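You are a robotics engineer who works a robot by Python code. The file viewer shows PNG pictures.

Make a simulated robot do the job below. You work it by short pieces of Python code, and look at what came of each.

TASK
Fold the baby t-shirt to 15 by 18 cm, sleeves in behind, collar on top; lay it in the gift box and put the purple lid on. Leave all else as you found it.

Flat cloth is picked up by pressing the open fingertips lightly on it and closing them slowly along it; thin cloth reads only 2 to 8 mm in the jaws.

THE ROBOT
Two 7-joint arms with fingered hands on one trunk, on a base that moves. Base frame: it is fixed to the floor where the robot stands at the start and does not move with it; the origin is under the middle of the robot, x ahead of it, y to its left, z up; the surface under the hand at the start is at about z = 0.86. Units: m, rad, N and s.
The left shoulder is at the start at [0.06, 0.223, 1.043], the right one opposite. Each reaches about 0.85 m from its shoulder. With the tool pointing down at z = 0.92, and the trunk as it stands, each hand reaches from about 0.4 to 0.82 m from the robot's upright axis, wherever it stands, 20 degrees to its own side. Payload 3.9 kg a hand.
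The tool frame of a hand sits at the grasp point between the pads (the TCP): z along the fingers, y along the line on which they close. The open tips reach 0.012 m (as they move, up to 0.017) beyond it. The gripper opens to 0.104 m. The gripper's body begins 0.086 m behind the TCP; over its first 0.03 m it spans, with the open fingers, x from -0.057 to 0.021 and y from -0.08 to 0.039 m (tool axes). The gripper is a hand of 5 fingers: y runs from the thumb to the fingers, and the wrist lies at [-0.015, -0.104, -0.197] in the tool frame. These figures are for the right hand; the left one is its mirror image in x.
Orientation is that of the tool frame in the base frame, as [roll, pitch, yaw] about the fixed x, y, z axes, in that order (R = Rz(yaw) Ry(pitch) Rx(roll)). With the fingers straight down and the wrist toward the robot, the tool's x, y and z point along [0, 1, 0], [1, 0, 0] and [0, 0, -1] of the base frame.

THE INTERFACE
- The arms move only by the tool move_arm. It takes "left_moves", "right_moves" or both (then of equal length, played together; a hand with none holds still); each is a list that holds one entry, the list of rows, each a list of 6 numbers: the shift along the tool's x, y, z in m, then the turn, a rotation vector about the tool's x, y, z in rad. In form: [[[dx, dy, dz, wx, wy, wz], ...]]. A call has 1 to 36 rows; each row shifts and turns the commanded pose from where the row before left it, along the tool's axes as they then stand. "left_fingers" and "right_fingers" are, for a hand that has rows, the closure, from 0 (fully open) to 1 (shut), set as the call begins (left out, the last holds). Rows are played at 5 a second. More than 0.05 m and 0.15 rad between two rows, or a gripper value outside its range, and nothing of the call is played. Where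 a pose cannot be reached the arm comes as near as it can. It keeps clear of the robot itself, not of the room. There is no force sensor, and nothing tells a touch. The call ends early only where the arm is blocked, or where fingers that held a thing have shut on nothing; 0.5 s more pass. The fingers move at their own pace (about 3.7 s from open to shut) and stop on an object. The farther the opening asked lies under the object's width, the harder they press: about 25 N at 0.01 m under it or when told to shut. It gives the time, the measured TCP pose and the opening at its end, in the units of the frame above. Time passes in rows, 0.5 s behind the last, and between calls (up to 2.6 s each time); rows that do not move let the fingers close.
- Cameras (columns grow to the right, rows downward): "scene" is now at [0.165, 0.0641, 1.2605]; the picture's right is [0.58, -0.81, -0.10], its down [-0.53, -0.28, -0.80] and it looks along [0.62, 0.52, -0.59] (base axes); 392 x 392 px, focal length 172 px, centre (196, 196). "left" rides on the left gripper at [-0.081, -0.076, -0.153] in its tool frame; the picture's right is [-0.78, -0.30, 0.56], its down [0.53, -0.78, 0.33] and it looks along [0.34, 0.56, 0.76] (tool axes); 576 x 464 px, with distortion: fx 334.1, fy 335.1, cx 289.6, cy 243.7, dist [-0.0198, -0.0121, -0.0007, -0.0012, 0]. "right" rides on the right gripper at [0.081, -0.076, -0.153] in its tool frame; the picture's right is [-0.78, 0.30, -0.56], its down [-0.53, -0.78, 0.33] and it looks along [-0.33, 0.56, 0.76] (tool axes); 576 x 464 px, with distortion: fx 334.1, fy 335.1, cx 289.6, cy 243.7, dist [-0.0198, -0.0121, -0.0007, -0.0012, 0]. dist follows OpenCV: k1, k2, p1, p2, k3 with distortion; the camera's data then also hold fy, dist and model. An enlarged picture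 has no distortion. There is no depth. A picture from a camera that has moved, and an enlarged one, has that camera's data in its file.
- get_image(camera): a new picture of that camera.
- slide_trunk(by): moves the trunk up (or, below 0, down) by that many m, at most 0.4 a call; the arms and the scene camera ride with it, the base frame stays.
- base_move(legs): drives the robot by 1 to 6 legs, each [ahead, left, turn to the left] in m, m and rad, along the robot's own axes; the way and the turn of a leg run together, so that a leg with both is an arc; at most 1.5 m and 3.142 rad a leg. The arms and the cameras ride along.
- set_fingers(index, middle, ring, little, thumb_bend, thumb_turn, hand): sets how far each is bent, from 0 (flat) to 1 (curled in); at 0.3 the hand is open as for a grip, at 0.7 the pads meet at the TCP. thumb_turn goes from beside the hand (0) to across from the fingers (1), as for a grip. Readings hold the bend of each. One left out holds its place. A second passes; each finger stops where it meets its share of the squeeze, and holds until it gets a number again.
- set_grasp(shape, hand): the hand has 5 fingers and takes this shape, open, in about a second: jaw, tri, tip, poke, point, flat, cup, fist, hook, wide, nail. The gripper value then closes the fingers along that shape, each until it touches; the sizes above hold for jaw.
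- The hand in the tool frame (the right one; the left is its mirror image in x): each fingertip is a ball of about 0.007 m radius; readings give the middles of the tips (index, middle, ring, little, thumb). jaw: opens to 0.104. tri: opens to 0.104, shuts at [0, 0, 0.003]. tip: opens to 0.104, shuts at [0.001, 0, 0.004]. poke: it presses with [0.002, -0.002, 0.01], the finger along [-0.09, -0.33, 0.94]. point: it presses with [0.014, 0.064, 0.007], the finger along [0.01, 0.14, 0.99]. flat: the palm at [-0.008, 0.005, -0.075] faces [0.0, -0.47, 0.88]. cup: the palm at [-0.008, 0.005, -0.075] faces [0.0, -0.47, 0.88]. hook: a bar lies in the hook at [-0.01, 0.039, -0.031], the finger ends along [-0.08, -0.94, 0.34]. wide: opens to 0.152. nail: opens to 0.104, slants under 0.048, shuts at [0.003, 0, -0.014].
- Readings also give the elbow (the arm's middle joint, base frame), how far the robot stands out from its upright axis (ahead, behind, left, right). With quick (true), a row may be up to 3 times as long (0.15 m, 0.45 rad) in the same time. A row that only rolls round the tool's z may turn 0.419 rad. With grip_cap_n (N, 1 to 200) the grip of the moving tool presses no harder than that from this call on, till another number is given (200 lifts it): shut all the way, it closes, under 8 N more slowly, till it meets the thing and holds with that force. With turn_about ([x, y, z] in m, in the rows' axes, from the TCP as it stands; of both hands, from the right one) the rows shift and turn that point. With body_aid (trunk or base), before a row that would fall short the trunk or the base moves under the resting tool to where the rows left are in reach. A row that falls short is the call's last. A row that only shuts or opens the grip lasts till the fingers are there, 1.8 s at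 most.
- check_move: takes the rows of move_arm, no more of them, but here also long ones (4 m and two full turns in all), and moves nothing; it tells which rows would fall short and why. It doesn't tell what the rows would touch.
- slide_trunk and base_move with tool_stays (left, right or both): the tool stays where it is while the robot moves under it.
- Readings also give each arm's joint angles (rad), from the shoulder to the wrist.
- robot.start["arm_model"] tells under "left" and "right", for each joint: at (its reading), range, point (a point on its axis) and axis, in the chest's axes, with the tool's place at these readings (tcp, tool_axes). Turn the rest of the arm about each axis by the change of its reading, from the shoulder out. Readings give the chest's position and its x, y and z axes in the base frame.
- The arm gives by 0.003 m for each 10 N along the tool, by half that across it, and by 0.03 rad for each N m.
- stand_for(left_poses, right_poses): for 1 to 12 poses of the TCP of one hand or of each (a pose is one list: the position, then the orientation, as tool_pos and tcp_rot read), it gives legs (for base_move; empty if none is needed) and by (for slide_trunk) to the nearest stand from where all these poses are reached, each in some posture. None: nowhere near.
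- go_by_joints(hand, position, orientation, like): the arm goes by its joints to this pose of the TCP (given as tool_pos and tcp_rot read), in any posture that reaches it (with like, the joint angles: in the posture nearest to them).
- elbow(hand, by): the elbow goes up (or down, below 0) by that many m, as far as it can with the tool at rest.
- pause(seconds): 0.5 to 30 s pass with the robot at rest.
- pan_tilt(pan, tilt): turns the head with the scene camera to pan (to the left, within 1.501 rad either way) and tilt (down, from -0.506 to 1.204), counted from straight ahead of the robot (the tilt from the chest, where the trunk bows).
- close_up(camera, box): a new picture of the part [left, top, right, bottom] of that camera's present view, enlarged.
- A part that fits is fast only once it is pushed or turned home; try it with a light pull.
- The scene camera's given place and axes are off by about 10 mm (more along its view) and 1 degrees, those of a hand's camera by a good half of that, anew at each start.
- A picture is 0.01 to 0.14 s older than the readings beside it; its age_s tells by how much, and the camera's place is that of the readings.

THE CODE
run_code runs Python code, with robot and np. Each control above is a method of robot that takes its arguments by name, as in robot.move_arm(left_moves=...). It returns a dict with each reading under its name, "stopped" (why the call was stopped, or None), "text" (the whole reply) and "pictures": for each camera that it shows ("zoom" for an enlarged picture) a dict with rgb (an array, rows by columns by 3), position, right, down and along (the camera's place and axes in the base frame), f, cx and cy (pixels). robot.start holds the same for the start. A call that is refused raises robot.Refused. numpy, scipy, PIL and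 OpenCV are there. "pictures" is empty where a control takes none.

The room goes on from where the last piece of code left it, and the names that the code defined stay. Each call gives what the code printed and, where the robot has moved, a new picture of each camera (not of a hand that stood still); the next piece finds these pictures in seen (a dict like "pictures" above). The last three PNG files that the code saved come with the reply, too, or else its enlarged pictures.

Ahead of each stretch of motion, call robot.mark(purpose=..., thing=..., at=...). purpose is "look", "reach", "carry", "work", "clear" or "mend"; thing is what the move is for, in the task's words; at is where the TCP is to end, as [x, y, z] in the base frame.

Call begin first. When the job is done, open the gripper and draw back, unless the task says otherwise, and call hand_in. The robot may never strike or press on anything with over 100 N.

Request:
begin()

```text
The code runs in /workdir/runs/start0.
clock: 0.0
left_tool_pos: [0.1789, 0.5821, 1.0373]
left_tcp_rot: [3.142, 0.002, 1.571]
left_gripper_width: 0.1036
left_shape: jaw
left_bend: [0.3, 0.3, 0.3, 0.3, 0.3, 0.97]
left_fingertips: [[-0.0062, 0.0575, 0.0029], [0.0104, 0.0592, 0.0036], [0.0292, 0.0603, 0.0011], [0.0427, 0.0574, -0.0193], [0.0004, -0.0593, 0.0017]]
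left_joint angles: [1.676, 2.318, -0.916, 1.82, 2.039, -1.532, -0.349]
left_elbow: [-0.149, 0.474, 1.071]
right_tool_pos: [0.4317, 0.0571, 1.0442]
right_tcp_rot: [3.142, 0.002, 1.571]
right_gripper_width: 0.1037
right_shape: jaw
right_bend: [0.3, 0.3, 0.3, 0.3, 0.3, 0.97]
right_fingertips: [[0.0055, 0.0586, 0.0023], [-0.0106, 0.0582, 0.0045], [-0.0286, 0.0596, 0.0004], [-0.0431, 0.0571, -0.0199], [-0.0001, -0.0587, 0.002]]
right_joint angles: [2.278, 0.178, -1.457, 1.798, -1.66, 1.686, -1.534]
right_elbow: [0.341, -0.262, 1.21]
trunk travel left (down, up): [-0.169, 0.223]
robot x, y, heading: [0.0013, 0.0029, -0.003]
stands out: [0.51, 0.43, 0.64, 0.31]
chest position: [0.0209, 0.0025, 1.0499]
chest axes: [[0.9844, -0.0004, -0.176], [0.0, 1.0, -0.0023], [0.176, 0.0023, 0.9844]]
head pan, tilt: [0.625, 0.487]
at 0 s; pictures: scene, right, left
```

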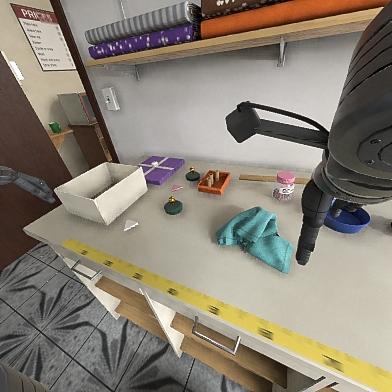

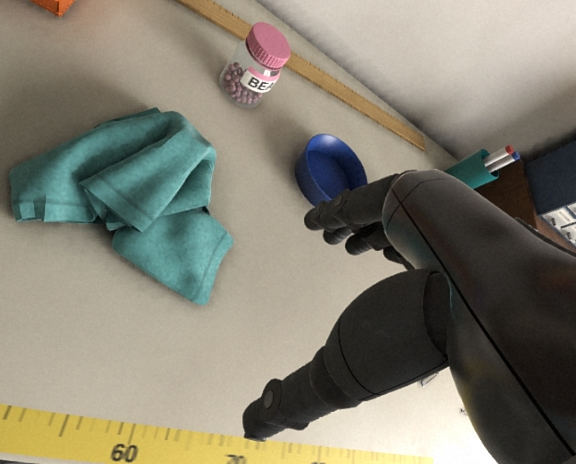

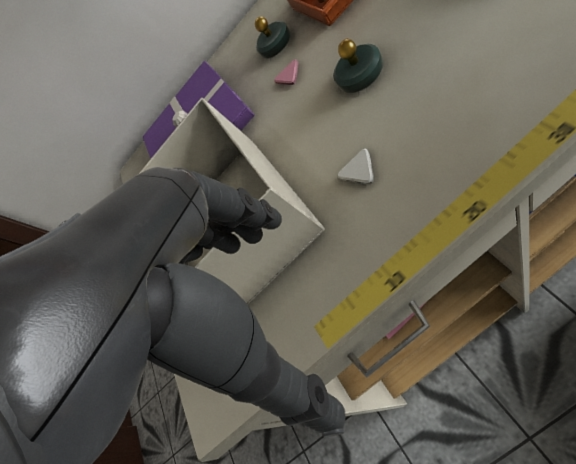

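```python
import numpy as np, json
from PIL import Image
s=robot.start
for k,v in s.items():
    if k=='pictures':
        for c,p in v.items():
            print(c,{kk:(vv if kk!='rgb' else vv.shape) for kk,vv in p.items()})
    elif k!='text': print(k,v)
r=robot.close_up(camera='scene',box=[190,180,320,310])
print({kk:(vv if kk!='rgb' else vv.shape) for kk,vv in r['pictures']['zoom'].items()})
Image.fromarray(r['pictures']['zoom']['rgb']).save('a.png')
r2=robot.close_up(camera='scene',box=[40,120,200,280])
Image.fromarray(r2['pictures']['zoom']['rgb']).save('b.png')
r3=robot.close_up(camera='right',box=[0,70,260,330])
Image.fromarray(r3['pictures']['zoom']['rgb']).save('c.png')
```

```text
stopped None
clock 0.0
left_tool_pos [0.1789, 0.5821, 1.0373]
left_tcp_rot [3.142, 0.002, 1.571]
left_gripper_width 0.1036
left_shape jaw
left_bend [0.3, 0.3, 0.3, 0.3, 0.3, 0.97]
left_fingertips [[-0.0062, 0.0575, 0.0029], [0.0104, 0.0592, 0.0036], [0.0292, 0.0603, 0.0011], [0.0427, 0.0574, -0.0193], [0.0004, -0.0593, 0.0017]]
left_joint angles [1.676, 2.318, -0.916, 1.82, 2.039, -1.532, -0.349]
left_elbow [-0.149, 0.474, 1.071]
right_tool_pos [0.4317, 0.0571, 1.0442]
right_tcp_rot [3.142, 0.002, 1.571]
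right_gripper_width 0.1037
right_shape jaw
right_bend [0.3, 0.3, 0.3, 0.3, 0.3, 0.97]
right_fingertips [[0.0055, 0.0586, 0.0023], [-0.0106, 0.0582, 0.0045], [-0.0286, 0.0596, 0.0004], [-0.0431, 0.0571, -0.0199], [-0.0001, -0.0587, 0.002]]
right_joint angles [2.278, 0.178, -1.457, 1.798, -1.66, 1.686, -1.534]
right_elbow [0.341, -0.262, 1.21]
trunk travel left (down, up) [-0.169, 0.223]
robot x, y, heading [0.0013, 0.0029, -0.003]
stands out [0.51, 0.43, 0.64, 0.31]
chest position [0.0209, 0.0025, 1.0499]
chest axes [[0.9844, -0.0004, -0.176], [0.0, 1.0, -0.0023], [0.176, 0.0023, 0.9844]]
head pan, tilt [0.625, 0.487]
scene {'position': array([0.165 , 0.0641, 1.2605]), 'right': array([ 0.5754, -0.8116, -0.101 ]), 'down': array([-0.5295, -0.2756, -0.8023]), 'along': array([ 0.6233,  0.5151, -0.5883]), 'f': 172.3, 'cx': 196.0, 'cy': 196.0, 'age_s': 0.024, 'rgb': (392, 392, 3)}
right {'position': array([0.356, 0.139, 1.197]), 'right': array([ 0.2964, -0.7763,  0.5562]), 'down': array([-0.7774, -0.5345, -0.3318]), 'along': array([ 0.5549, -0.334 , -0.7619]), 'f': 334.1, 'cx': 289.6, 'cy': 243.7, 'fy': 335.1, 'dist': array([-0.0198, -0.0121, -0.0007, -0.0012,  0.    ]), 'model': 'radial', 'age_s': 0.053, 'rgb': (464, 576, 3)}
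left {'position': array([0.1029, 0.5011, 1.1898]), 'right': array([-0.2959, -0.7762, -0.5566]), 'down': array([-0.7771,  0.5345, -0.3322]), 'along': array([ 0.5554,  0.3343, -0.7614]), 'f': 334.1, 'cx': 289.6, 'cy': 243.7, 'fy': 335.1, 'dist': array([-0.0198, -0.0121, -0.0007, -0.0012,  0.    ]), 'model': 'radial', 'age_s': 0.038, 'rgb': (464, 576, 3)}
arm_model {'left': {'at': [1.67534, 2.31727, -0.9163, 1.81985, 2.0382, -1.53292, -0.34837], 'range': [[-1.15192, 2.96706], [-0.40143, 2.56563], [-2.56563, 2.56563], [0.03491, 2.51327], [-2.86234, 2.86234], [-2.00713, 2.00713], [-3.00197, 3.00197]], 'point': [[0.0401, 0.1511, 0.001], [0.04, 0.2206, 0.0011], [-0.0264, 0.2927, -0.0056], [-0.171, 0.4718, -0.0081], [-0.1171, 0.5216, 0.0581], [0.0199, 0.5914, 0.1946], [0.0603, 0.5916, 0.1571]], 'axis': [[0.0004, -1.0, -0.0023], [-0.1041, -0.0023, 0.9946], [0.6756, -0.734, 0.069], [0.5269, 0.4153, -0.7415], [-0.6663, -0.3398, -0.6638], [0.2336, -0.9405, 0.2469], [-0.7329, -0.0034, 0.6803]], 'slides': [False, False, False, False, False, False, False], 'tcp': [0.1575, 0.5773, 0.0187], 'tool_axes': [[-0.0015, 1.0, 0.0035], [0.9844, 0.0008, 0.1759], [0.1759, 0.0037, -0.9844]]}, 'right': {'at': [2.27765, 0.17872, -1.45648, 1.79769, -1.66068, 1.68599, -1.53362], 'range': [[-1.15192, 2.96706], [-0.40143, 2.56563], [-2.56563, 2.56563], [0.03491, 2.51327], [-2.86234, 2.86234], [-2.00713, 2.00713], [-3.00197, 3.00197]], 'point': [[0.0402, -0.156, 0.0003], [0.0402, -0.2255, 0.0001], [0.1138, -0.2431, 0.0629], [0.2866, -0.2645, 0.2134], [0.2908, -0.1676, 0.232], [0.2682, 0.0365, 0.2433], [0.3084, 0.0366, 0.2059]], 'axis': [[0.0004, -1.0, -0.0023], [0.6493, 0.002, -0.7605], [0.7485, -0.1789, 0.6386], [-0.6605, -0.1142, 0.7421], [-0.1101, 0.9924, 0.0547], [-0.6804, -0.0351, -0.732], [0.7323, 0.0031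, -0.6809]], 'slides': [False, False, False, False, False, False, False], 'tcp': [0.4055, 0.0522, 0.0674], 'tool_axes': [[-0.0008, 1.0, 0.0036], [0.9846, 0.0002, 0.1751], [0.1751, 0.0037, -0.9846]]}}
{'position': array([0.165 , 0.0641, 1.2605]), 'right': array([ 0.5754, -0.8116, -0.101 ]), 'down': array([-0.5295, -0.2756, -0.8023]), 'along': array([ 0.6233,  0.5151, -0.5883]), 'f': 519.7, 'cx': 18.1, 'cy': 48.2, 'age_s': 0.024, 'rgb': (392, 392, 3)}
at 0 s; pictures: a.png, b.png, c.png
```

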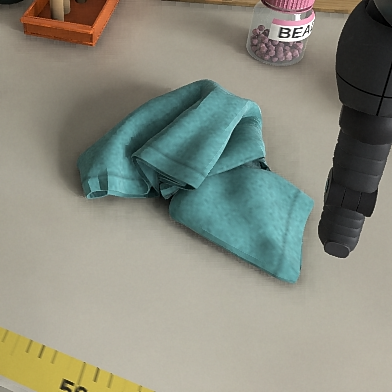

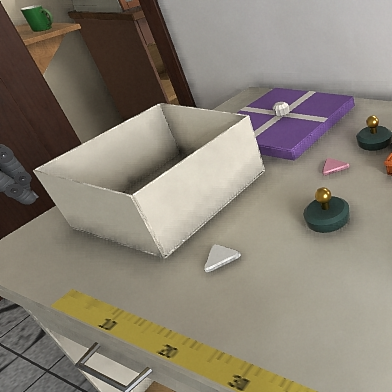

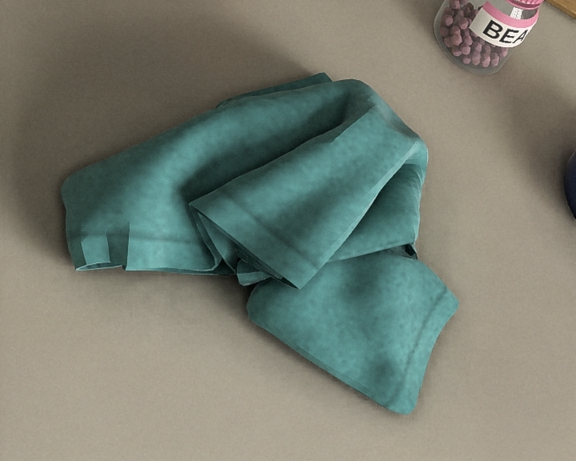

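```python
import cv2
from scipy.spatial.transform import Rotation as Rot
def proj(p,P):
    P=np.atleast_2d(np.array(P,float)); d=P-np.array(p['position'])
    x=d@np.array(p['right']); y=d@np.array(p['down']); z=d@np.array(p['along'])
    zz=np.where(z>1e-3,z,np.nan)
    x=x/zz;y=y/zz
    if 'dist' in p and p['dist'] is not None:
        k1,k2,p1,p2,k3=p['dist']; r2=x*x+y*y
        r2c=np.where(r2>2.5,np.nan,r2)
        rad=1+k1*r2c+k2*r2c**2+k3*r2c**3
        x,y=x*rad+2*p1*x*y+p2*(r2+2*x*x), y*rad+p1*(r2+2*y*y)+2*p2*x*y
    return np.stack([p['cx']+p['f']*x,p['cy']+p.get('fy',p['f'])*y],-1)
def ray(p,u,v):
    x=(u-p['cx'])/p['f'];y=(v-p['cy'])/p.get('fy',p['f'])
    if 'dist' in p and p['dist'] is not None:
        K=np.array([[p['f'],0,p['cx']],[0,p.get('fy',p['f']),p['cy']],[0,0,1]])
        x,y=cv2.undistortPoints(np.array([[[u,v]]],float),K,np.array(p['dist'],float))[0,0]
    d=x*np.array(p['right'])+y*np.array(p['down'])+np.array(p['along'])
    return np.array(p['position']),d/np.linalg.norm(d)
def hit(p,u,v,z=0.86):
    o,d=ray(p,u,v); return o+d*(z-o[2])/d[2]
def tri(*obs):
    A=np.zeros((3,3));b=np.zeros(3);rs=[]
    for p,u,v in obs:
        o,d=ray(p,u,v);M=np.eye(3)-np.outer(d,d);A+=M;b+=M@o;rs.append((o,M))
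    X=np.linalg.solve(A,b)
    return X.round(4),[round(float(np.linalg.norm(M@(X-o))),4) for o,M in rs]
def ortho(p,xr,yr,z=0.86,res=0.001,grid=0.05,name=None):
    xs=np.arange(xr[1],xr[0],-res);ys=np.arange(yr[1],yr[0],-res)
    X,Y=np.meshgrid(xs,ys,indexing='ij')
    uv=proj(p,np.stack([X.ravel(),Y.ravel(),np.full(X.size,z)],-1)).reshape(X.shape+(2,))
    uv=np.nan_to_num(uv,nan=-100).astype(np.float32)
    im=cv2.remap(p['rgb'],uv[...,0]-0.0,uv[...,1]-0.0,cv2.INTER_CUBIC)
    im=np.ascontiguousarray(im)
    if grid:
        ov=im.copy()
        for x in np.arange(np.ceil(xr[0]/grid)*grid,xr[1],grid):
            r=int(round((xr[1]-x)/res));cv2.line(ov,(0,r),(im.shape[1],r),(255,255,0),1)
        for y in np.arange(np.ceil(yr[0]/grid)*grid,yr[1],grid):
            c=int(round((yr[1]-y)/res));cv2.line(ov,(c,0),(c,im.shape[0]),(255,255,0),1)
        im=cv2.addWeighted(ov,0.3,im,0.7,0)
        for x in np.arange(np.ceil(xr[0]/grid)*grid,xr[1],grid):
            r=int(round((xr[1]-x)/res));cv2.putText(im,'%.2f'%x,(2,r-2),0,0.4,(255,0,0),1)
        for y in np.arange(np.ceil(yr[0]/grid)*grid,yr[1],grid):
            c=int(round((yr[1]-y)/res));cv2.putText(im,'%.2f'%y,(c+2,12),0,0.4,(255,0,0),1)
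    if name: Image.fromarray(im).save(name)
    return im
P0=s['pictures']
ortho(P0['scene'],(0.2,0.95),(-0.2,0.95),name='a.png',res=0.00125)
ortho(P0['right'],(0.2,0.95),(-0.4,0.5),name='b.png',res=0.00125)
ortho(P0['left'],(0.2,0.95),(0.1,1.0),name='c.png',res=0.00125)
print(tri((P0['scene'],288,273),(P0['right'],205,304)))
print(tri((P0['scene'],172,198),(P0['left'],347,47)))
print(tri((P0['scene'],192,168),(P0['left'],262,23)))
print(tri((P0['scene'],107,225),(P0['left'],324,229)))
print(tri((P0['scene'],94,199),(P0['left'],271,188)))
print(tri((P0['scene'],141,167),(P0['left'],203,99)))
```

```text
(array([0.5008, 0.0412, 0.7801]), [0.0037, 0.0037])
(array([0.4998, 0.4504, 0.908 ]), [0.0081, 0.0081])
(array([0.7188, 0.524 , 0.9054]), [0.0064, 0.0064])
(array([0.3117, 0.588 , 0.8724]), [0.01, 0.01])
(array([0.3129, 0.5877, 0.9792]), [0.0062, 0.0062])
(array([0.5349, 0.6361, 0.9729]), [0.0058, 0.0058])
at 0 s; pictures: a.png, b.png, c.png
```

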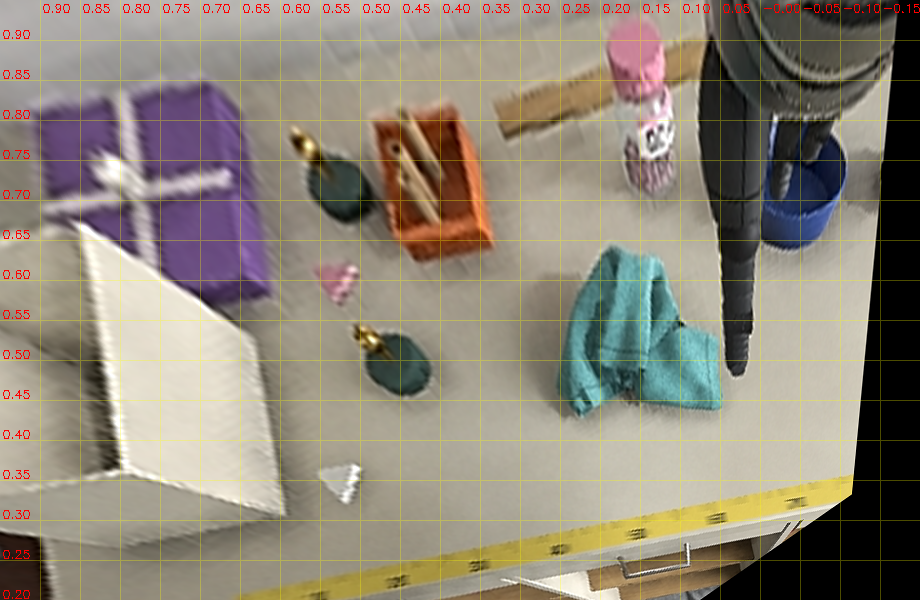

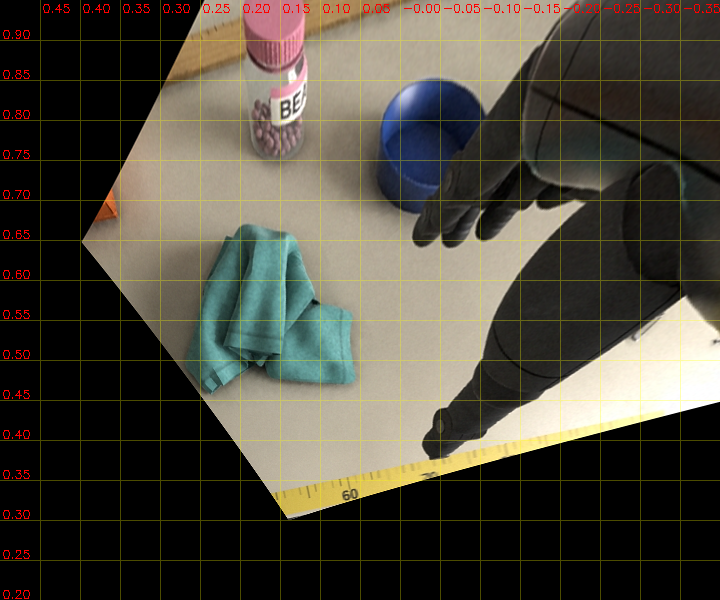

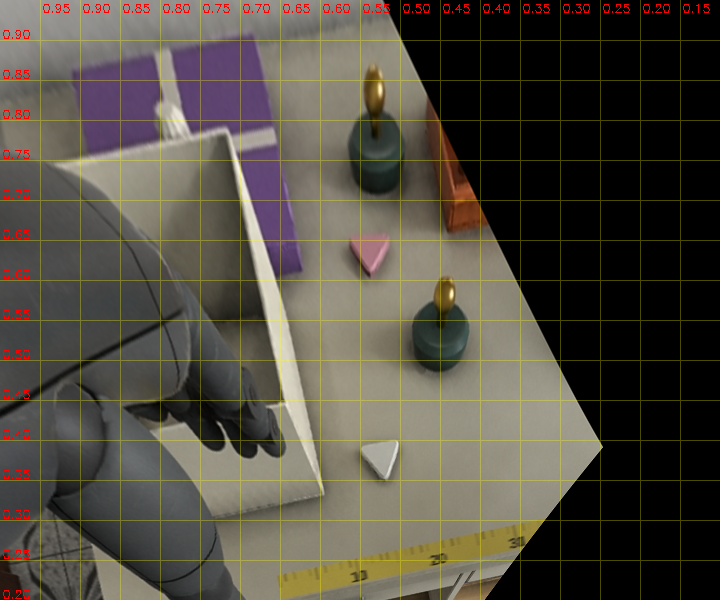

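```python
def zoom(cam,box,name=None,up=1):
    r=robot.close_up(camera=cam,box=[int(b) for b in box]); p=r['pictures']['zoom']
    if name:
        im=Image.fromarray(p['rgb'])
        if up!=1: im=im.resize((int(im.width*up),int(im.height*up)),Image.LANCZOS)
        im.save(name)
    return p
za=zoom('right',[0,140,130,250],'a.png',1.7)
zb=zoom('right',[100,95,240,215],'b.png',1.7)
zc=zoom('scene',[210,195,298,283],'c.png',2.4)
```

```text
at 0 s; pictures: a.png, b.png, c.png
```

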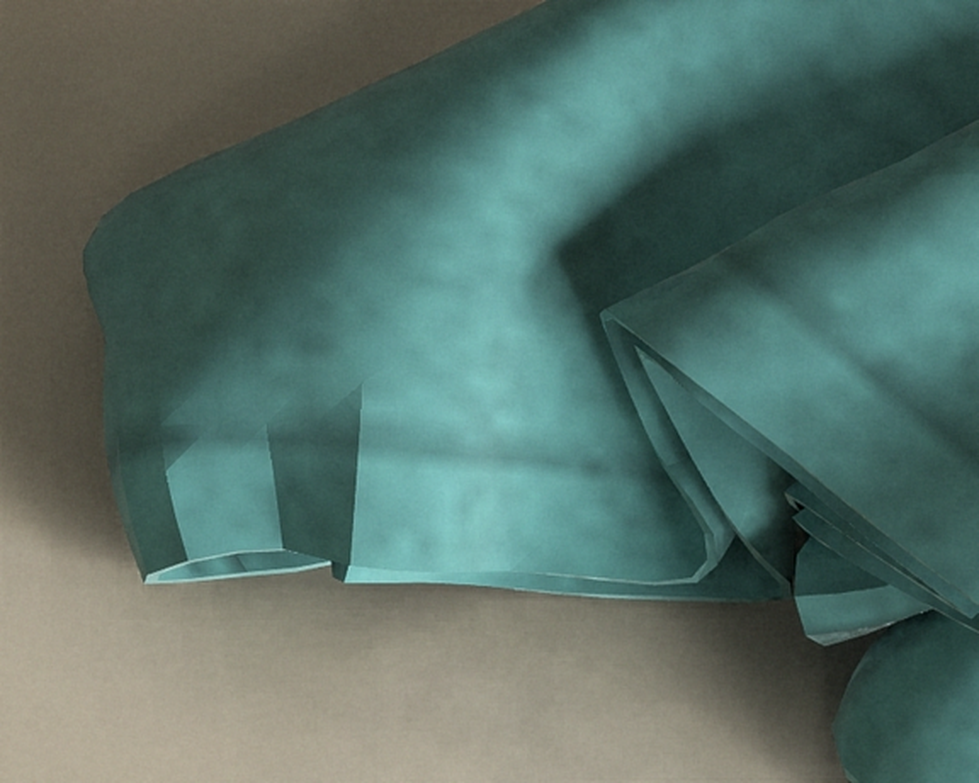

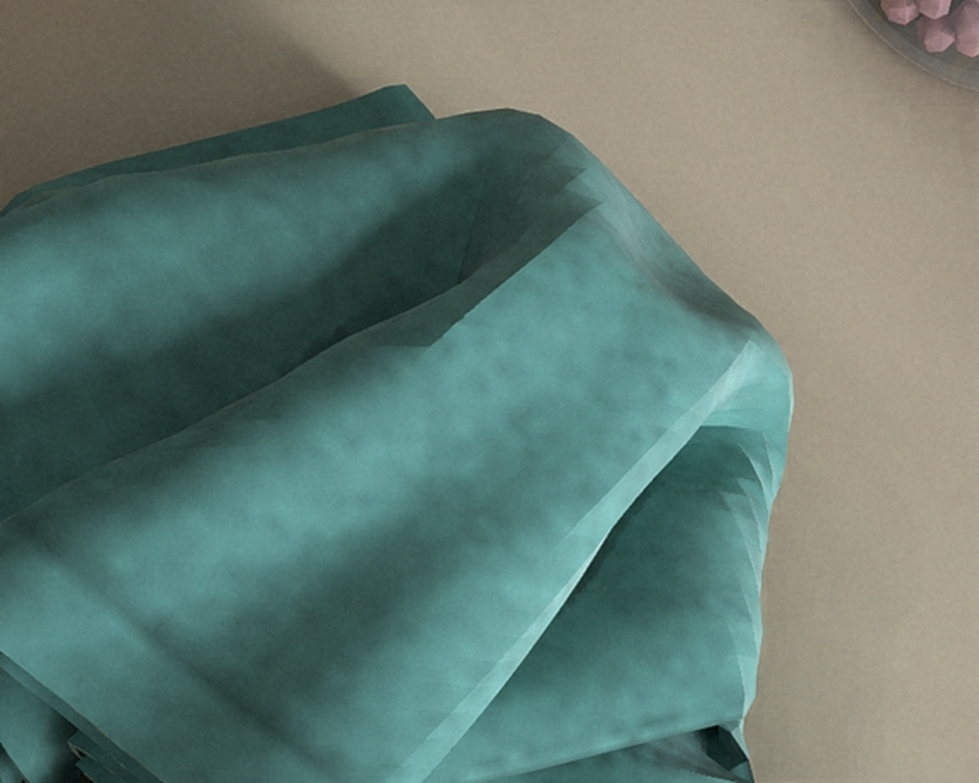

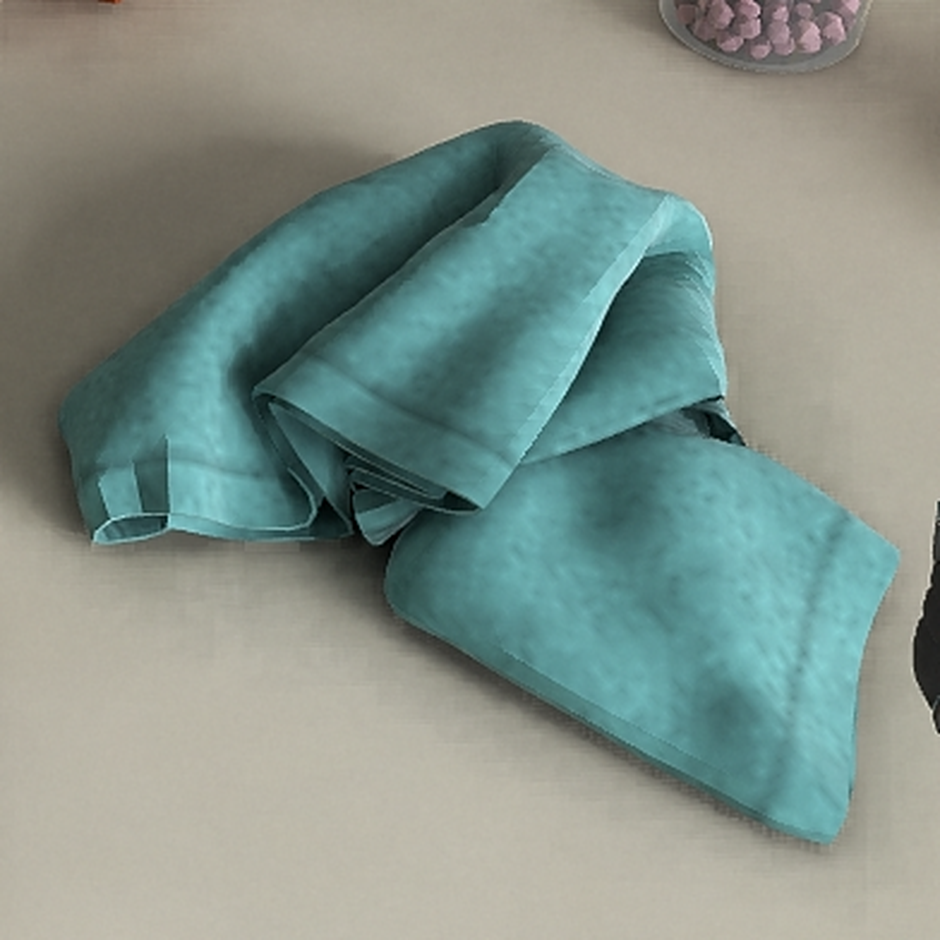

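```python
za=zoom('right',[70,170,166,247],'a.png',1.7)
zb=zoom('scene',[222,215,288,281],'b.png',2.4)
zc=zoom('right',[150,180,246,257],'c.png',1.7)
```

```text
at 0 s; pictures: a.png, b.png, c.png
```

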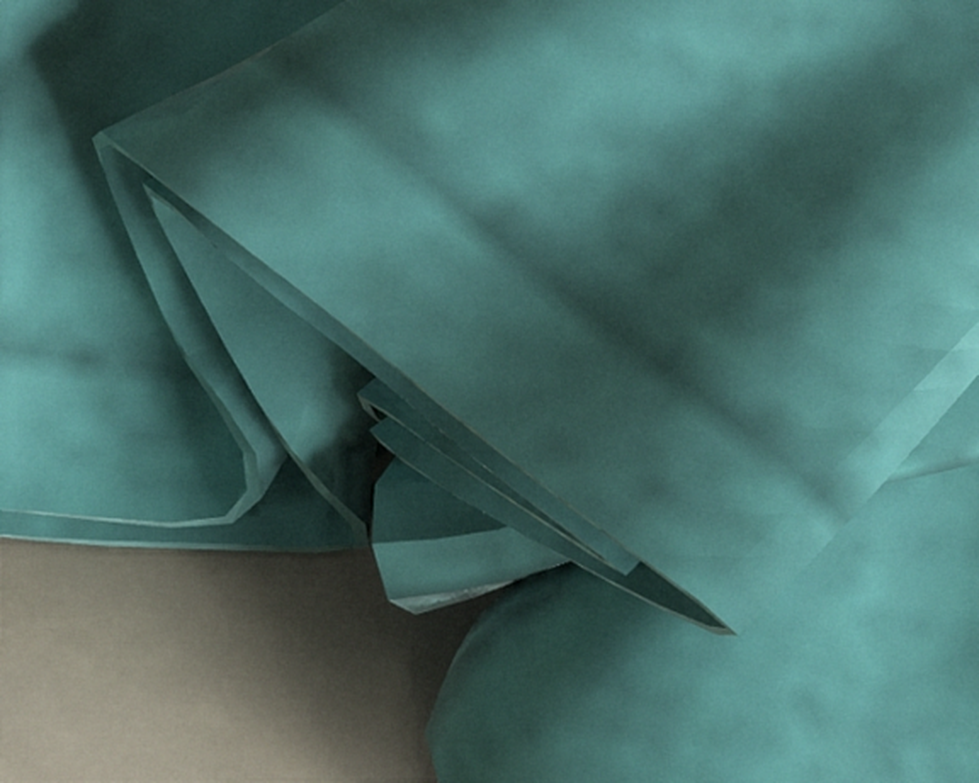

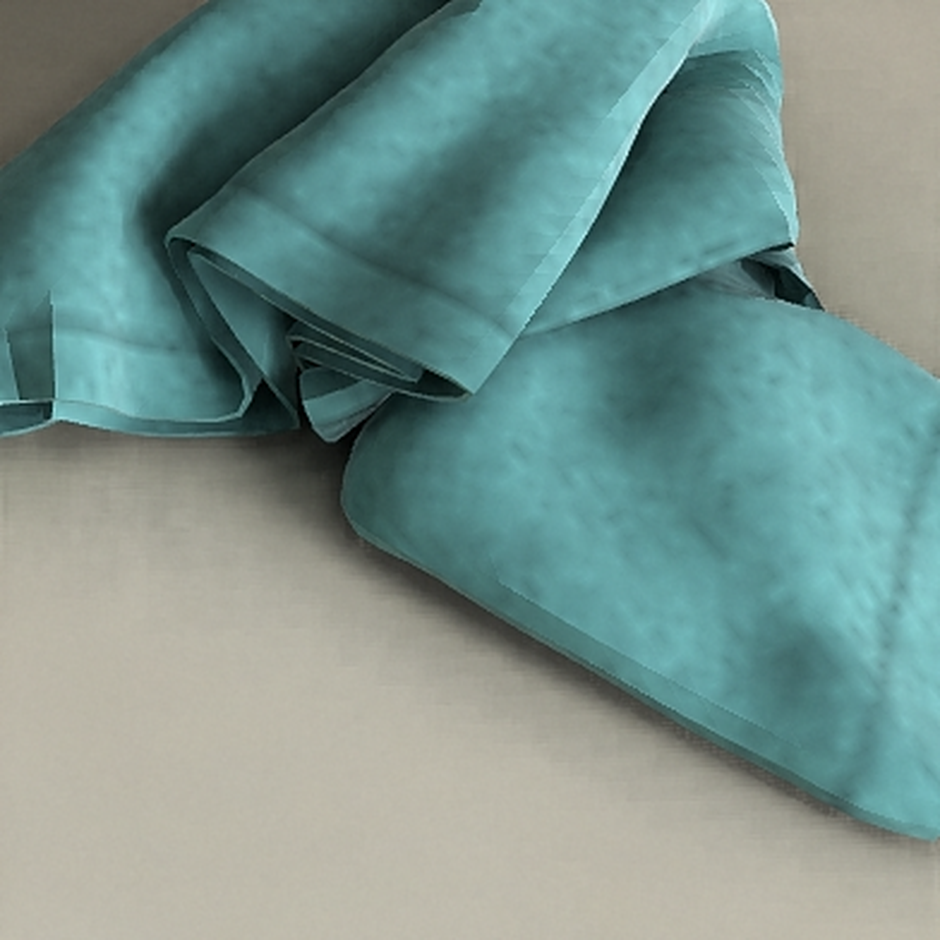

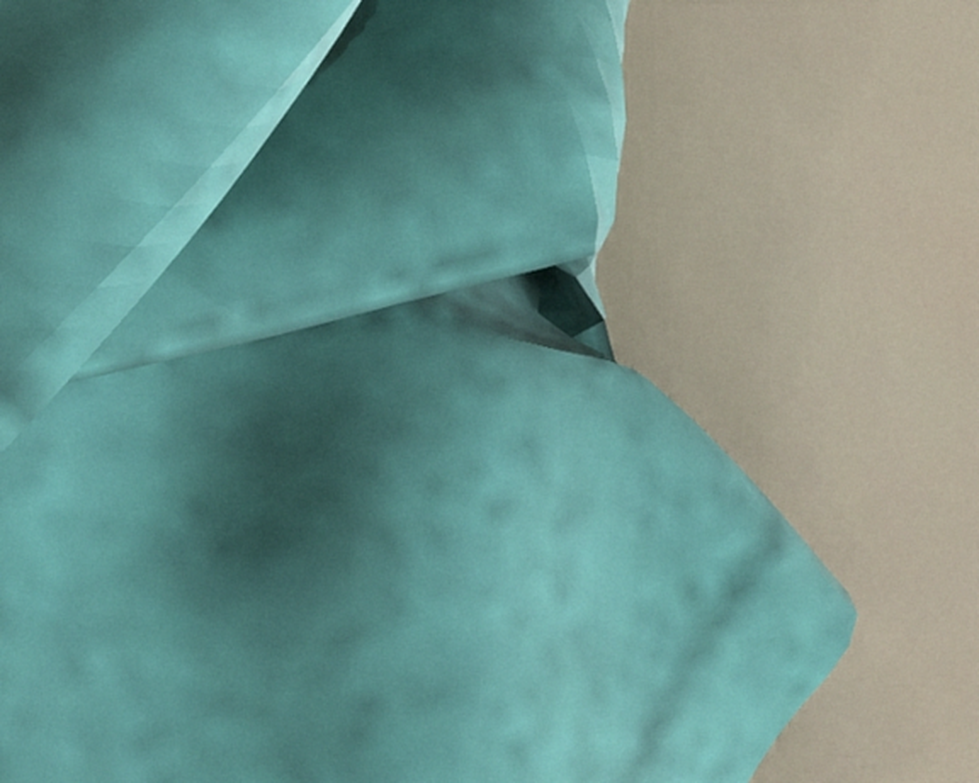

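```python
robot.mark(purpose='look',thing='baby t-shirt and the free table around it',at=[0.4317,0.0571,1.0442])
r=robot.pan_tilt(pan=0.1,tilt=0.70)
print(r['text'])
P1=robot.get_image(camera='scene')['pictures']['scene']
print({k:v for k,v in P1.items() if k!='rgb'})
ortho(P1,(0.2,0.95),(-0.6,0.7),name='a.png',res=0.00125);
```

```text
clock: 1.4
left_tool_pos: [0.1793, 0.5824, 1.0372]
left_tcp_rot: [3.142, 0.002, 1.571]
left_gripper_width: 0.1036
left_shape: jaw
left_bend: [0.3, 0.3, 0.3, 0.3, 0.3, 0.97]
left_fingertips: [[-0.0062, 0.0575, 0.0029], [0.0104, 0.0592, 0.0036], [0.0292, 0.0603, 0.0011], [0.0427, 0.0574, -0.0193], [0.0004, -0.0593, 0.0017]]
left_joint angles: [1.676, 2.316, -0.918, 1.819, 2.039, -1.532, -0.349]
left_elbow: [-0.149, 0.475, 1.071]
right_tool_pos: [0.4316, 0.0572, 1.044]
right_tcp_rot: [3.142, 0.002, 1.571]
right_gripper_width: 0.1037
right_shape: jaw
right_bend: [0.3, 0.3, 0.3, 0.3, 0.3, 0.97]
right_fingertips: [[0.0055, 0.0586, 0.0023], [-0.0106, 0.0582, 0.0045], [-0.0286, 0.0596, 0.0004], [-0.0431, 0.0571, -0.0199], [-0.0001, -0.0587, 0.002]]
right_joint angles: [2.278, 0.178, -1.457, 1.798, -1.662, 1.686, -1.534]
right_elbow: [0.341, -0.261, 1.21]
trunk travel left (down, up): [-0.169, 0.223]
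robot x, y, heading: [0.0013, 0.0029, -0.003]
stands out: [0.51, 0.43, 0.64, 0.31]
chest position: [0.0209, 0.0024, 1.0499]
chest axes: [[0.9844, -0.0004, -0.176], [0.0, 1.0, -0.0023], [0.176, 0.0023, 0.9844]]
head pan, tilt: [0.099, 0.702]
{'position': array([0.1722, 0.0124, 1.2375]), 'right': array([ 0.0975, -0.9951, -0.0151]), 'down': array([-0.7662, -0.0653, -0.6392]), 'along': array([ 0.6351,  0.0739, -0.7689]), 'f': 172.3, 'cx': 196.0, 'cy': 196.0, 'age_s': 0.045}
at 1 s; pictures: scene, a.png
```

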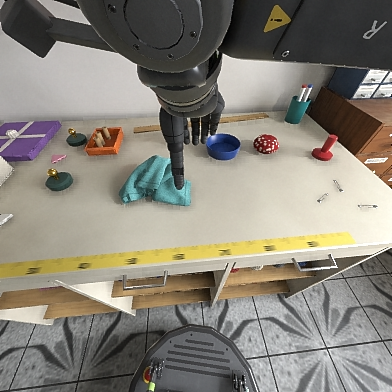

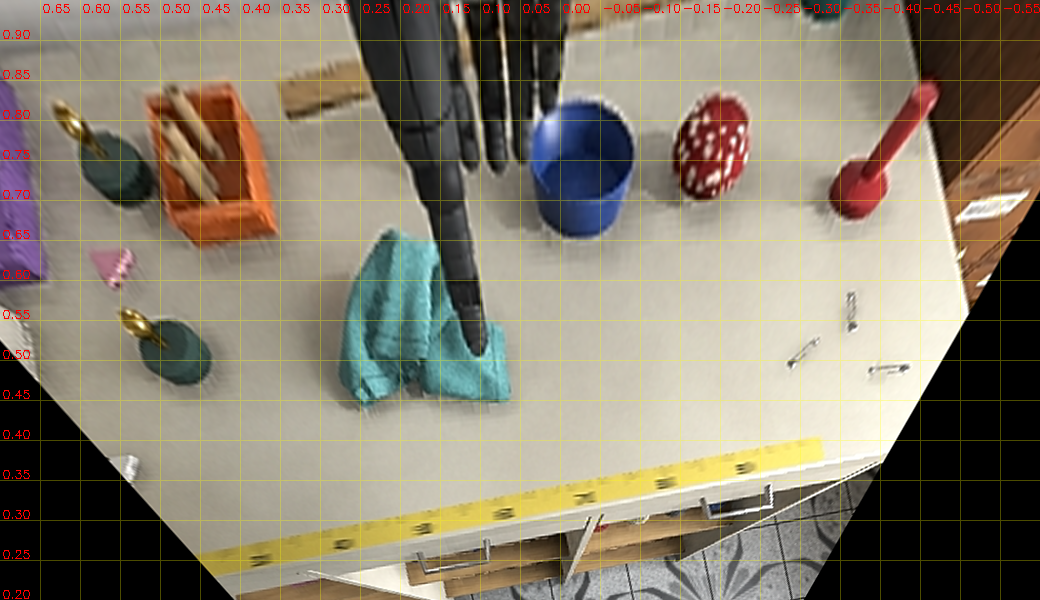

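```python
import time,os
print(os.cpu_count())
def mosaic(cam,box,k=3):
    """undistorted enlarged picture of box, k times, stitched from close-ups"""
    W,H=(392,392) if cam=='scene' else (576,464)
    tw,th=W//k,H//k
    l,t,rr,b=box
    nx=int(np.ceil((rr-l)/(tw-4)));ny=int(np.ceil((b-t)/(th-4)))
    tiles=[]
    for j in range(ny):
        for i in range(nx):
            x0=min(l+i*(tw-4),W-tw);y0=min(t+j*(th-4),H-th)
            tiles.append(robot.close_up(camera=cam,box=[int(x0),int(y0),int(x0+tw),int(y0+th)])['pictures']['zoom'])
    p0=tiles[0];f0=172.3 if cam=='scene' else 334.1;c0=(196,196) if cam=='scene' else (289.6,243.7)
    out=dict(p0);out['f']=f0*k;out.pop('fy',None);out.pop('dist',None);out['cx']=(c0[0]-l)*k;out['cy']=(c0[1]-t)*k
    w,h=int((rr-l)*k),int((b-t)*k)
    U,V=np.meshgrid(np.arange(w)+.5,np.arange(h)+.5)
    D=((U-out['cx'])/out['f'])[...,None]*np.array(p0['right'])+((V-out['cy'])/out['f'])[...,None]*np.array(p0['down'])+np.array(p0['along'])
    acc=np.zeros((h,w,3));ws=np.zeros((h,w))
    for p in tiles:
        z=D@np.array(p['along']);u=(D@np.array(p['right']))/z*p['f']+p['cx']-.5;v=(D@np.array(p['down']))/z*p.get('fy',p['f'])+p['cy']-.5
        hh,ww=p['rgb'].shape[:2]
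        wt=np.clip(np.minimum(np.minimum(u+.5,ww-.5-u),np.minimum(v+.5,hh-.5-v)),0,6)
        im=cv2.remap(p['rgb'],u.astype(np.float32),v.astype(np.float32),cv2.INTER_LINEAR,borderMode=cv2.BORDER_REPLICATE)
        acc+=im*wt[...,None];ws+=wt
    out['rgb']=(acc/np.maximum(ws,1e-6)[...,None]).astype(np.uint8);out['cam']=cam
    return out
t0=time.time()
M1s=mosaic('scene',[0,60,384,316],3)
M1r=mosaic('right',[0,0,568,456],2)
M1l=mosaic('left',[0,0,568,456],2)
print(time.time()-t0)
for n,m in (('a',M1s),('b',M1r),('c',M1l)):
    Image.fromarray(m['rgb']).save(n+'.png');print({k:v for k,v in m.items() if k!='rgb'})
print({k:v for k,v in zc.items() if k!='rgb'})
```

```text
2
8.99156928062439
{'position': array([0.1722, 0.0124, 1.2375]), 'right': array([ 0.0975, -0.9951, -0.0151]), 'down': array([-0.7662, -0.0653, -0.6392]), 'along': array([ 0.6351,  0.0739, -0.7689]), 'f': 516.9000000000001, 'cx': 588, 'cy': 408, 'age_s': 0.045, 'cam': 'scene'}
{'position': array([0.3559, 0.1392, 1.1968]), 'right': array([ 0.2962, -0.7758,  0.5571]), 'down': array([-0.7774, -0.5347, -0.3314]), 'along': array([ 0.555 , -0.3348, -0.7615]), 'f': 668.2, 'cx': 579.2, 'cy': 487.4, 'age_s': 0.04, 'cam': 'right'}
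{'position': array([0.1032, 0.5016, 1.1897]), 'right': array([-0.2959, -0.7767, -0.5559]), 'down': array([-0.777 ,  0.5343, -0.3329]), 'along': array([ 0.5556,  0.3335, -0.7616]), 'f': 668.2, 'cx': 579.2, 'cy': 487.4, 'age_s': 0.025, 'cam': 'left'}
{'position': array([0.356, 0.139, 1.197]), 'right': array([ 0.2964, -0.7763,  0.5562]), 'down': array([-0.7774, -0.5345, -0.3318]), 'along': array([ 0.5549, -0.334 , -0.7619]), 'f': 1996.7, 'cx': 836.6, 'cy': 380.7, 'age_s': 0.053}
at 1 s; pictures: a.png, b.png, c.png
```

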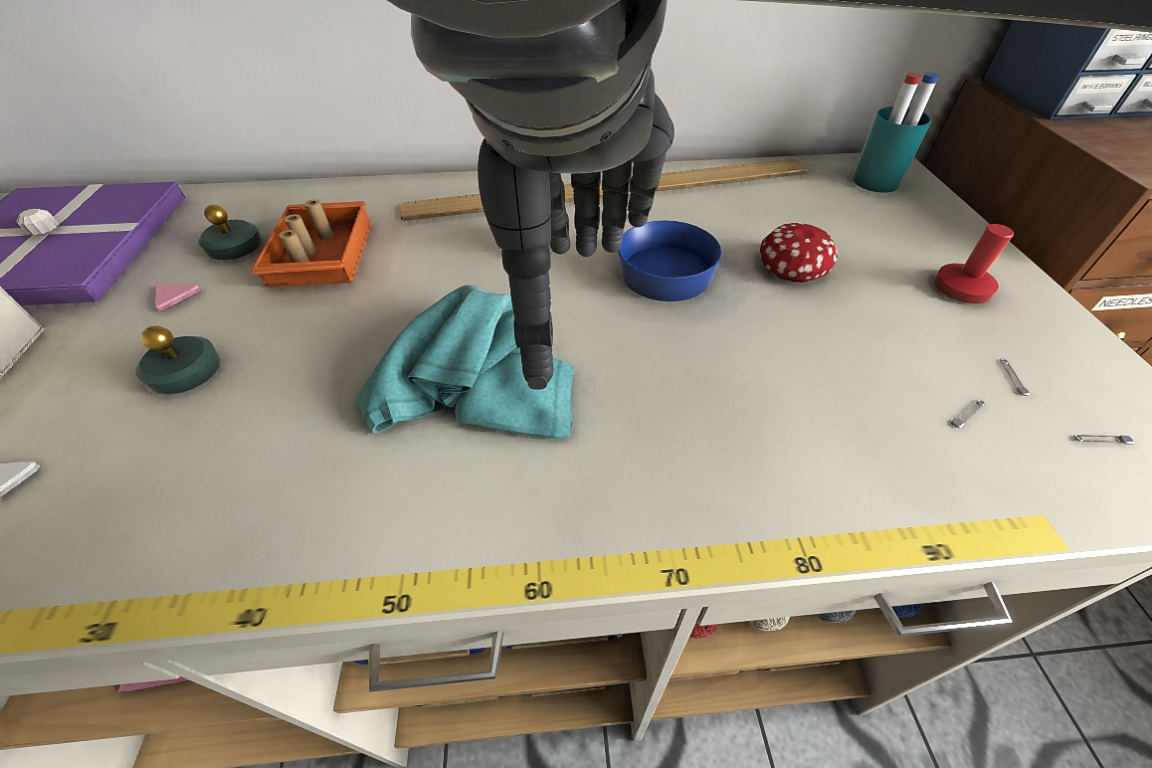

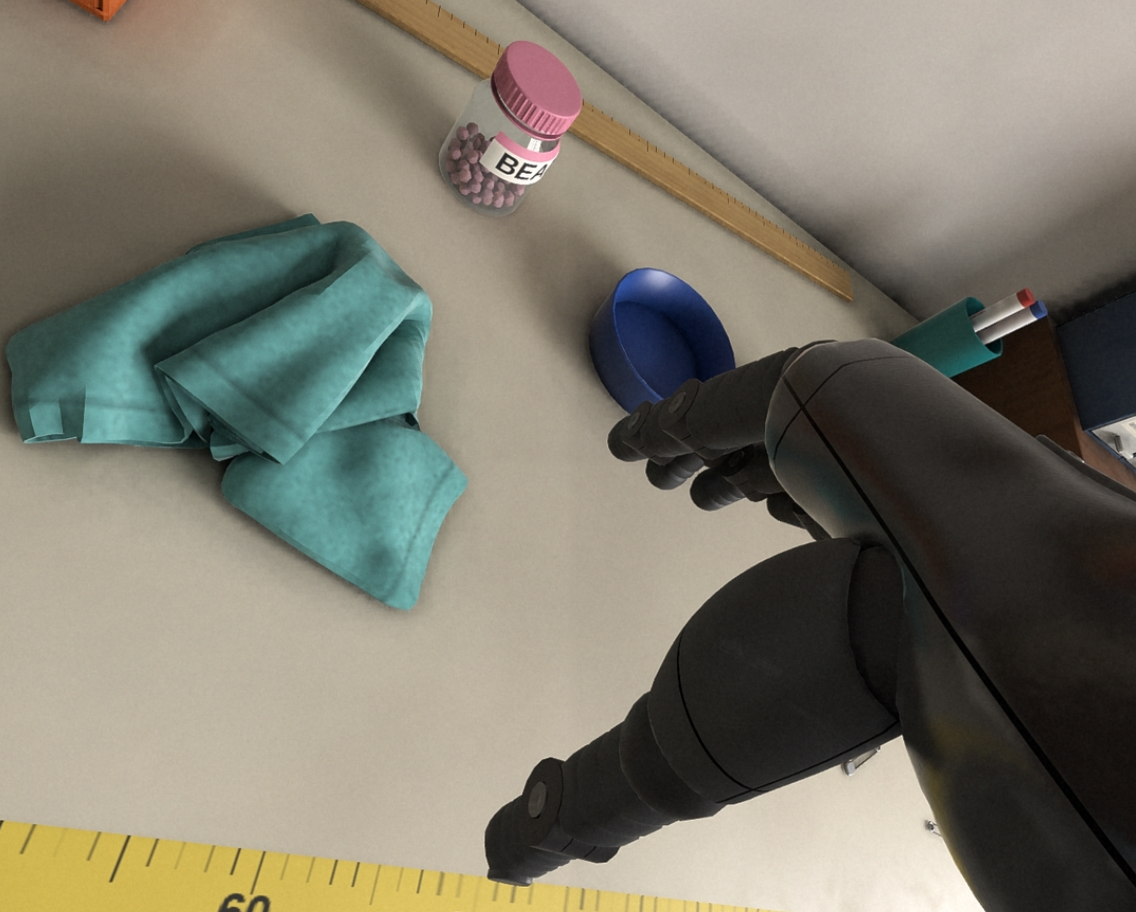

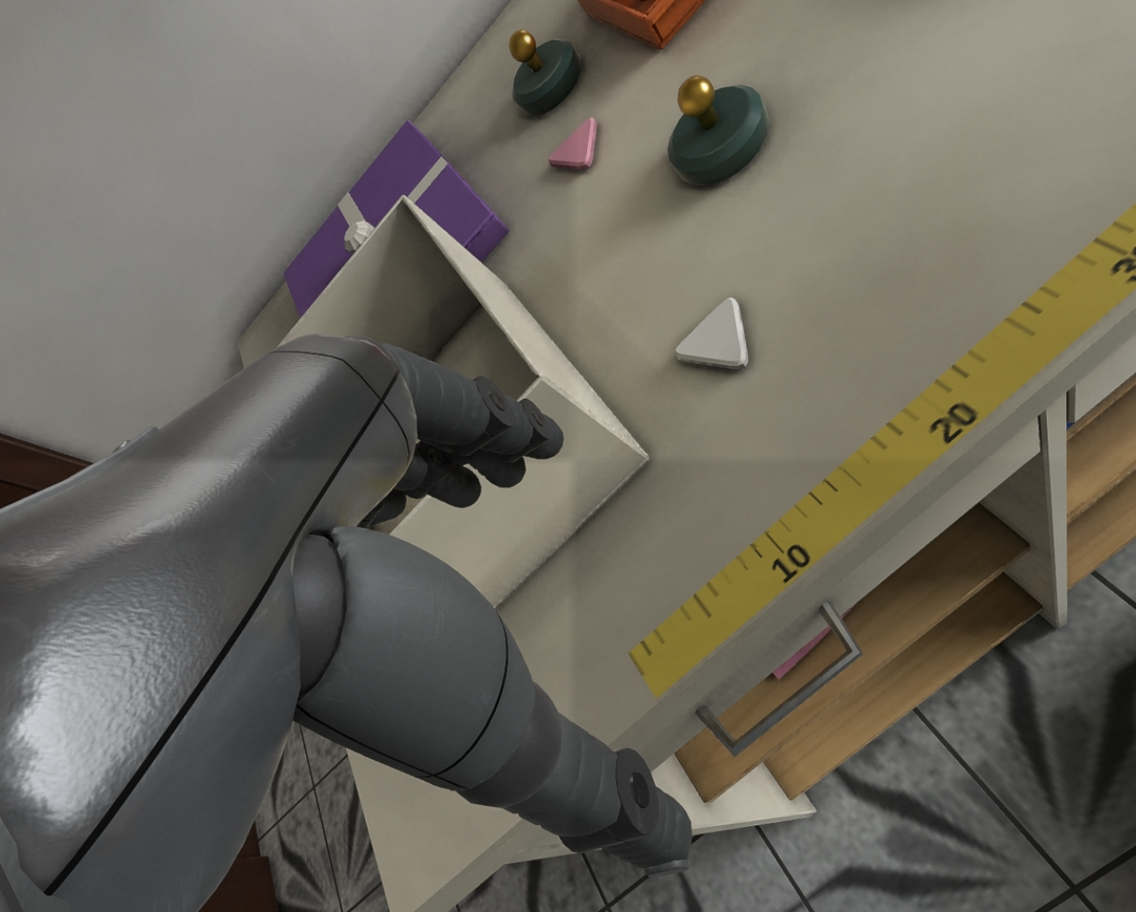

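```python
from scipy.optimize import least_squares
def RM(rpy): return Rot.from_euler('xyz',rpy).as_matrix()
CAL={c:np.zeros(6) for c in ('scene','left','right')}
def corr(p,cal=None,cam=None):
    cam=cam or p['cam']; c=(cal or CAL)[cam]
    A=np.stack([p['right'],p['down'],p['along']],1); U_,_,Vt=np.linalg.svd(A);A=U_@Vt
    q=dict(p);q['position']=np.array(p['position'])+A@c[:3];A2=A@Rot.from_rotvec(c[3:]).as_matrix()
    q['right'],q['down'],q['along']=A2.T;q['cam']=cam
    return q
S0=dict(P0['scene'],cam='scene');S0z=dict(r2['pictures']['zoom'],cam='scene');S0b=dict(zb,cam='scene')
OBS=[] # (pic, name, u, v, sigma)
def add(p,sig,**k):
    for n,(u,v) in k.items(): OBS.append((p,n,u,v,sig))
add(M1s,1.5,t30=(113,602),t40=(259,588),t50=(402,575),t60=(538,563),t70=(672,550),t80=(801,538),g1=(157,338),g2=(215,214),
    hemL=(374,433),plL=(409,377),plR=(470,389),slN=(569,437),slF=(574,366),penR=(913,78),penB=(931,77),rul=(807,172),trR=(351,282),trL=(263,286),pk1=(157,309),pk3=(199,288))
add(M1r,1.5,t55=(130,835),t60=(263,851),t65=(382,866),hemL=(23,442),plL=(156,366),plR=(281,463),slN=(408,609),slF=(467,482),penR=(1026,297),penB=(1039,309),rul=(851,300),trR=(106,21))
add(M1l,1.5,t0=(629,654),t10=(766,533),t20=(934,381),g1=(696,95),g2=(522,45),trL=(661,47),pk1=(586,167),pk3=(594,119),boxNRb=(649,458),boxNRt=(540,376),boxFRt=(404,196),lidNRb=(508,231),lidFRt=(408,121))
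add(S0z,1.5,g1=(324,194),g2=(374,122),boxNRb=(164,258),boxNRt=(131,195),boxFRt=(248,116),lidNRb=(294,160),lidFRt=(354,96),t0=(70,289),t10=(118,312))
add(S0b,4,plL=(167/2.4,238/2.4),plR=(472/2.4,395/2.4))
OBS[-1]=OBS[-1][:4]+(1.5,);OBS[-2]=OBS[-2][:4]+(1.5,)
FIX={}
Rr=RM([3.142,0.002,1.571])
for n,t in zip(('ri','rm','rr','rl','rt'),s['right_fingertips']): FIX[n]=np.array([0.4316,0.0572,1.044])+Rr@np.array(t)
for n,t in zip(('li','lm','lr','ll','lt'),s['left_fingertips']): FIX[n]=np.array([0.1793,0.5824,1.0372])+Rr@np.array(t)
add(M1s,4,rt=(538,374),ri=(560,243),rm=(586,246),rr=(611,243),rl=(637,217))
add(M1r,7,ri=(631,440),rm=(667,469),rr=(712,490),rt=(515,850))
add(M1l,7,li=(541,436),lm=(504,466),lr=(459,486),lt=(662,838))
def bundle(verbose=True):
    global CAL,PTS,TZ,TAPE
    names=sorted({o[1] for o in OBS if o[1] not in FIX and not(o[1][0]=='t' and o[1][1:].isdigit())})
    x0=[CAL[c] for c in ('scene','left','right')]+[np.array([0.22,0.70,0.862,0.208])]
    for n in names:
        ob=[(corr(o[0]),o[2],o[3]) for o in OBS if o[1]==n]
        x0.append(tri(*ob)[0] if len(ob)>1 else hit(*ob[0]))
    x0=np.concatenate(x0)
    def unpack(x):
        cal={c:x[6*i:6*i+6] for i,c in enumerate(('scene','left','right'))}
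        return cal,x[18:22],{n:x[22+3*i:25+3*i] for i,n in enumerate(names)}
    def f(x):
        cal,T,pts=unpack(x);res=[];cc={}
        for p,n,u,v,sg in OBS:
            if id(p) not in cc: cc[id(p)]=corr(p,cal)
            if n in FIX:X=FIX[n]
            elif n in pts:X=pts[n]
            else:
                d=int(n[1:])/100;X=np.array([T[0]+d*np.sin(T[3]),T[1]-d*np.cos(T[3]),T[2]])
            res+=list((proj(cc[id(p)],X)[0]-[u,v])/sg)
        for c,k in (('scene',1),('left',.6),('right',.6)):
            res+=list(cal[c][:3]/(0.008*k))+list(cal[c][3:]/(0.012*k))
        for n in ('trR','trL','boxNRb','lidNRb'): res.append((pts[n][2]-T[2])/0.002)
        return np.array(res)
    sol=least_squares(f,x0,loss='soft_l1')
    CAL,TAPE,PTS=unpack(sol.x);TZ=TAPE[2]
    cov=np.linalg.pinv(sol.jac.T@sol.jac)
    if verbose:
        for c in CAL:print(c,CAL[c].round(4))
        print('tape',TAPE.round(4),np.sqrt(np.diag(cov))[18:22].round(4))
        for n in PTS:print(n,PTS[n].round(4))
        rr=f(sol.x)
        print([(o[0]['cam'],o[1],(rr[2*i:2*i+2]*o[4]).round(1).tolist()) for i,o in enumerate(OBS) if np.hypot(*rr[2*i:2*i+2])>1.5])
bundle()
```

```text
scene [ 0.0037 -0.011   0.0224  0.0128 -0.0008 -0.0185]
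left [ 0.0006  0.0045  0.0066  0.0031 -0.0025  0.0004]
right [-0.0028  0.0018  0.0039 -0.0062 -0.0024 -0.0033]
tape [0.2271 0.6538 0.8625 0.2085] [0.0015 0.0009 0.0014 0.0027]
boxFRt [0.5531 0.646  0.9673]
boxNRb [0.3278 0.5973 0.8621]
boxNRt [0.3288 0.5985 0.9686]
g1 [0.5135 0.4562 0.9016]
g2 [0.7319 0.5318 0.902 ]
hemL [0.4509 0.232  0.8668]
lidFRt [0.8466 0.6734 0.8794]
lidNRb [0.6034 0.6243 0.8613]
penB [ 0.9928 -0.3408  0.9968]
penR [ 0.9888 -0.3178  0.9963]
pk1 [0.5972 0.5426 0.8612]
pk3 [0.6375 0.5174 0.8627]
plL [0.4987 0.211  0.8902]
plR [0.4863 0.1476 0.8975]
rul [ 1.0144 -0.2318  0.8603]
slF [0.5409 0.0652 0.8787]
slN [0.4676 0.0597 0.8649]
trL [0.6493 0.4454 0.8623]
trR [0.6671 0.3461 0.8625]
[('right', 't60', [2.5, 0.6]), ('left', 't10', [3.7, -2.3]), ('left', 't20', [-5.9, 9.5]), ('scene', 't10', [4.0, -1.5]), ('right', 'rt', [-0.1, -12.9])]
at 1 s; pictures: none, as the robot has not moved
```

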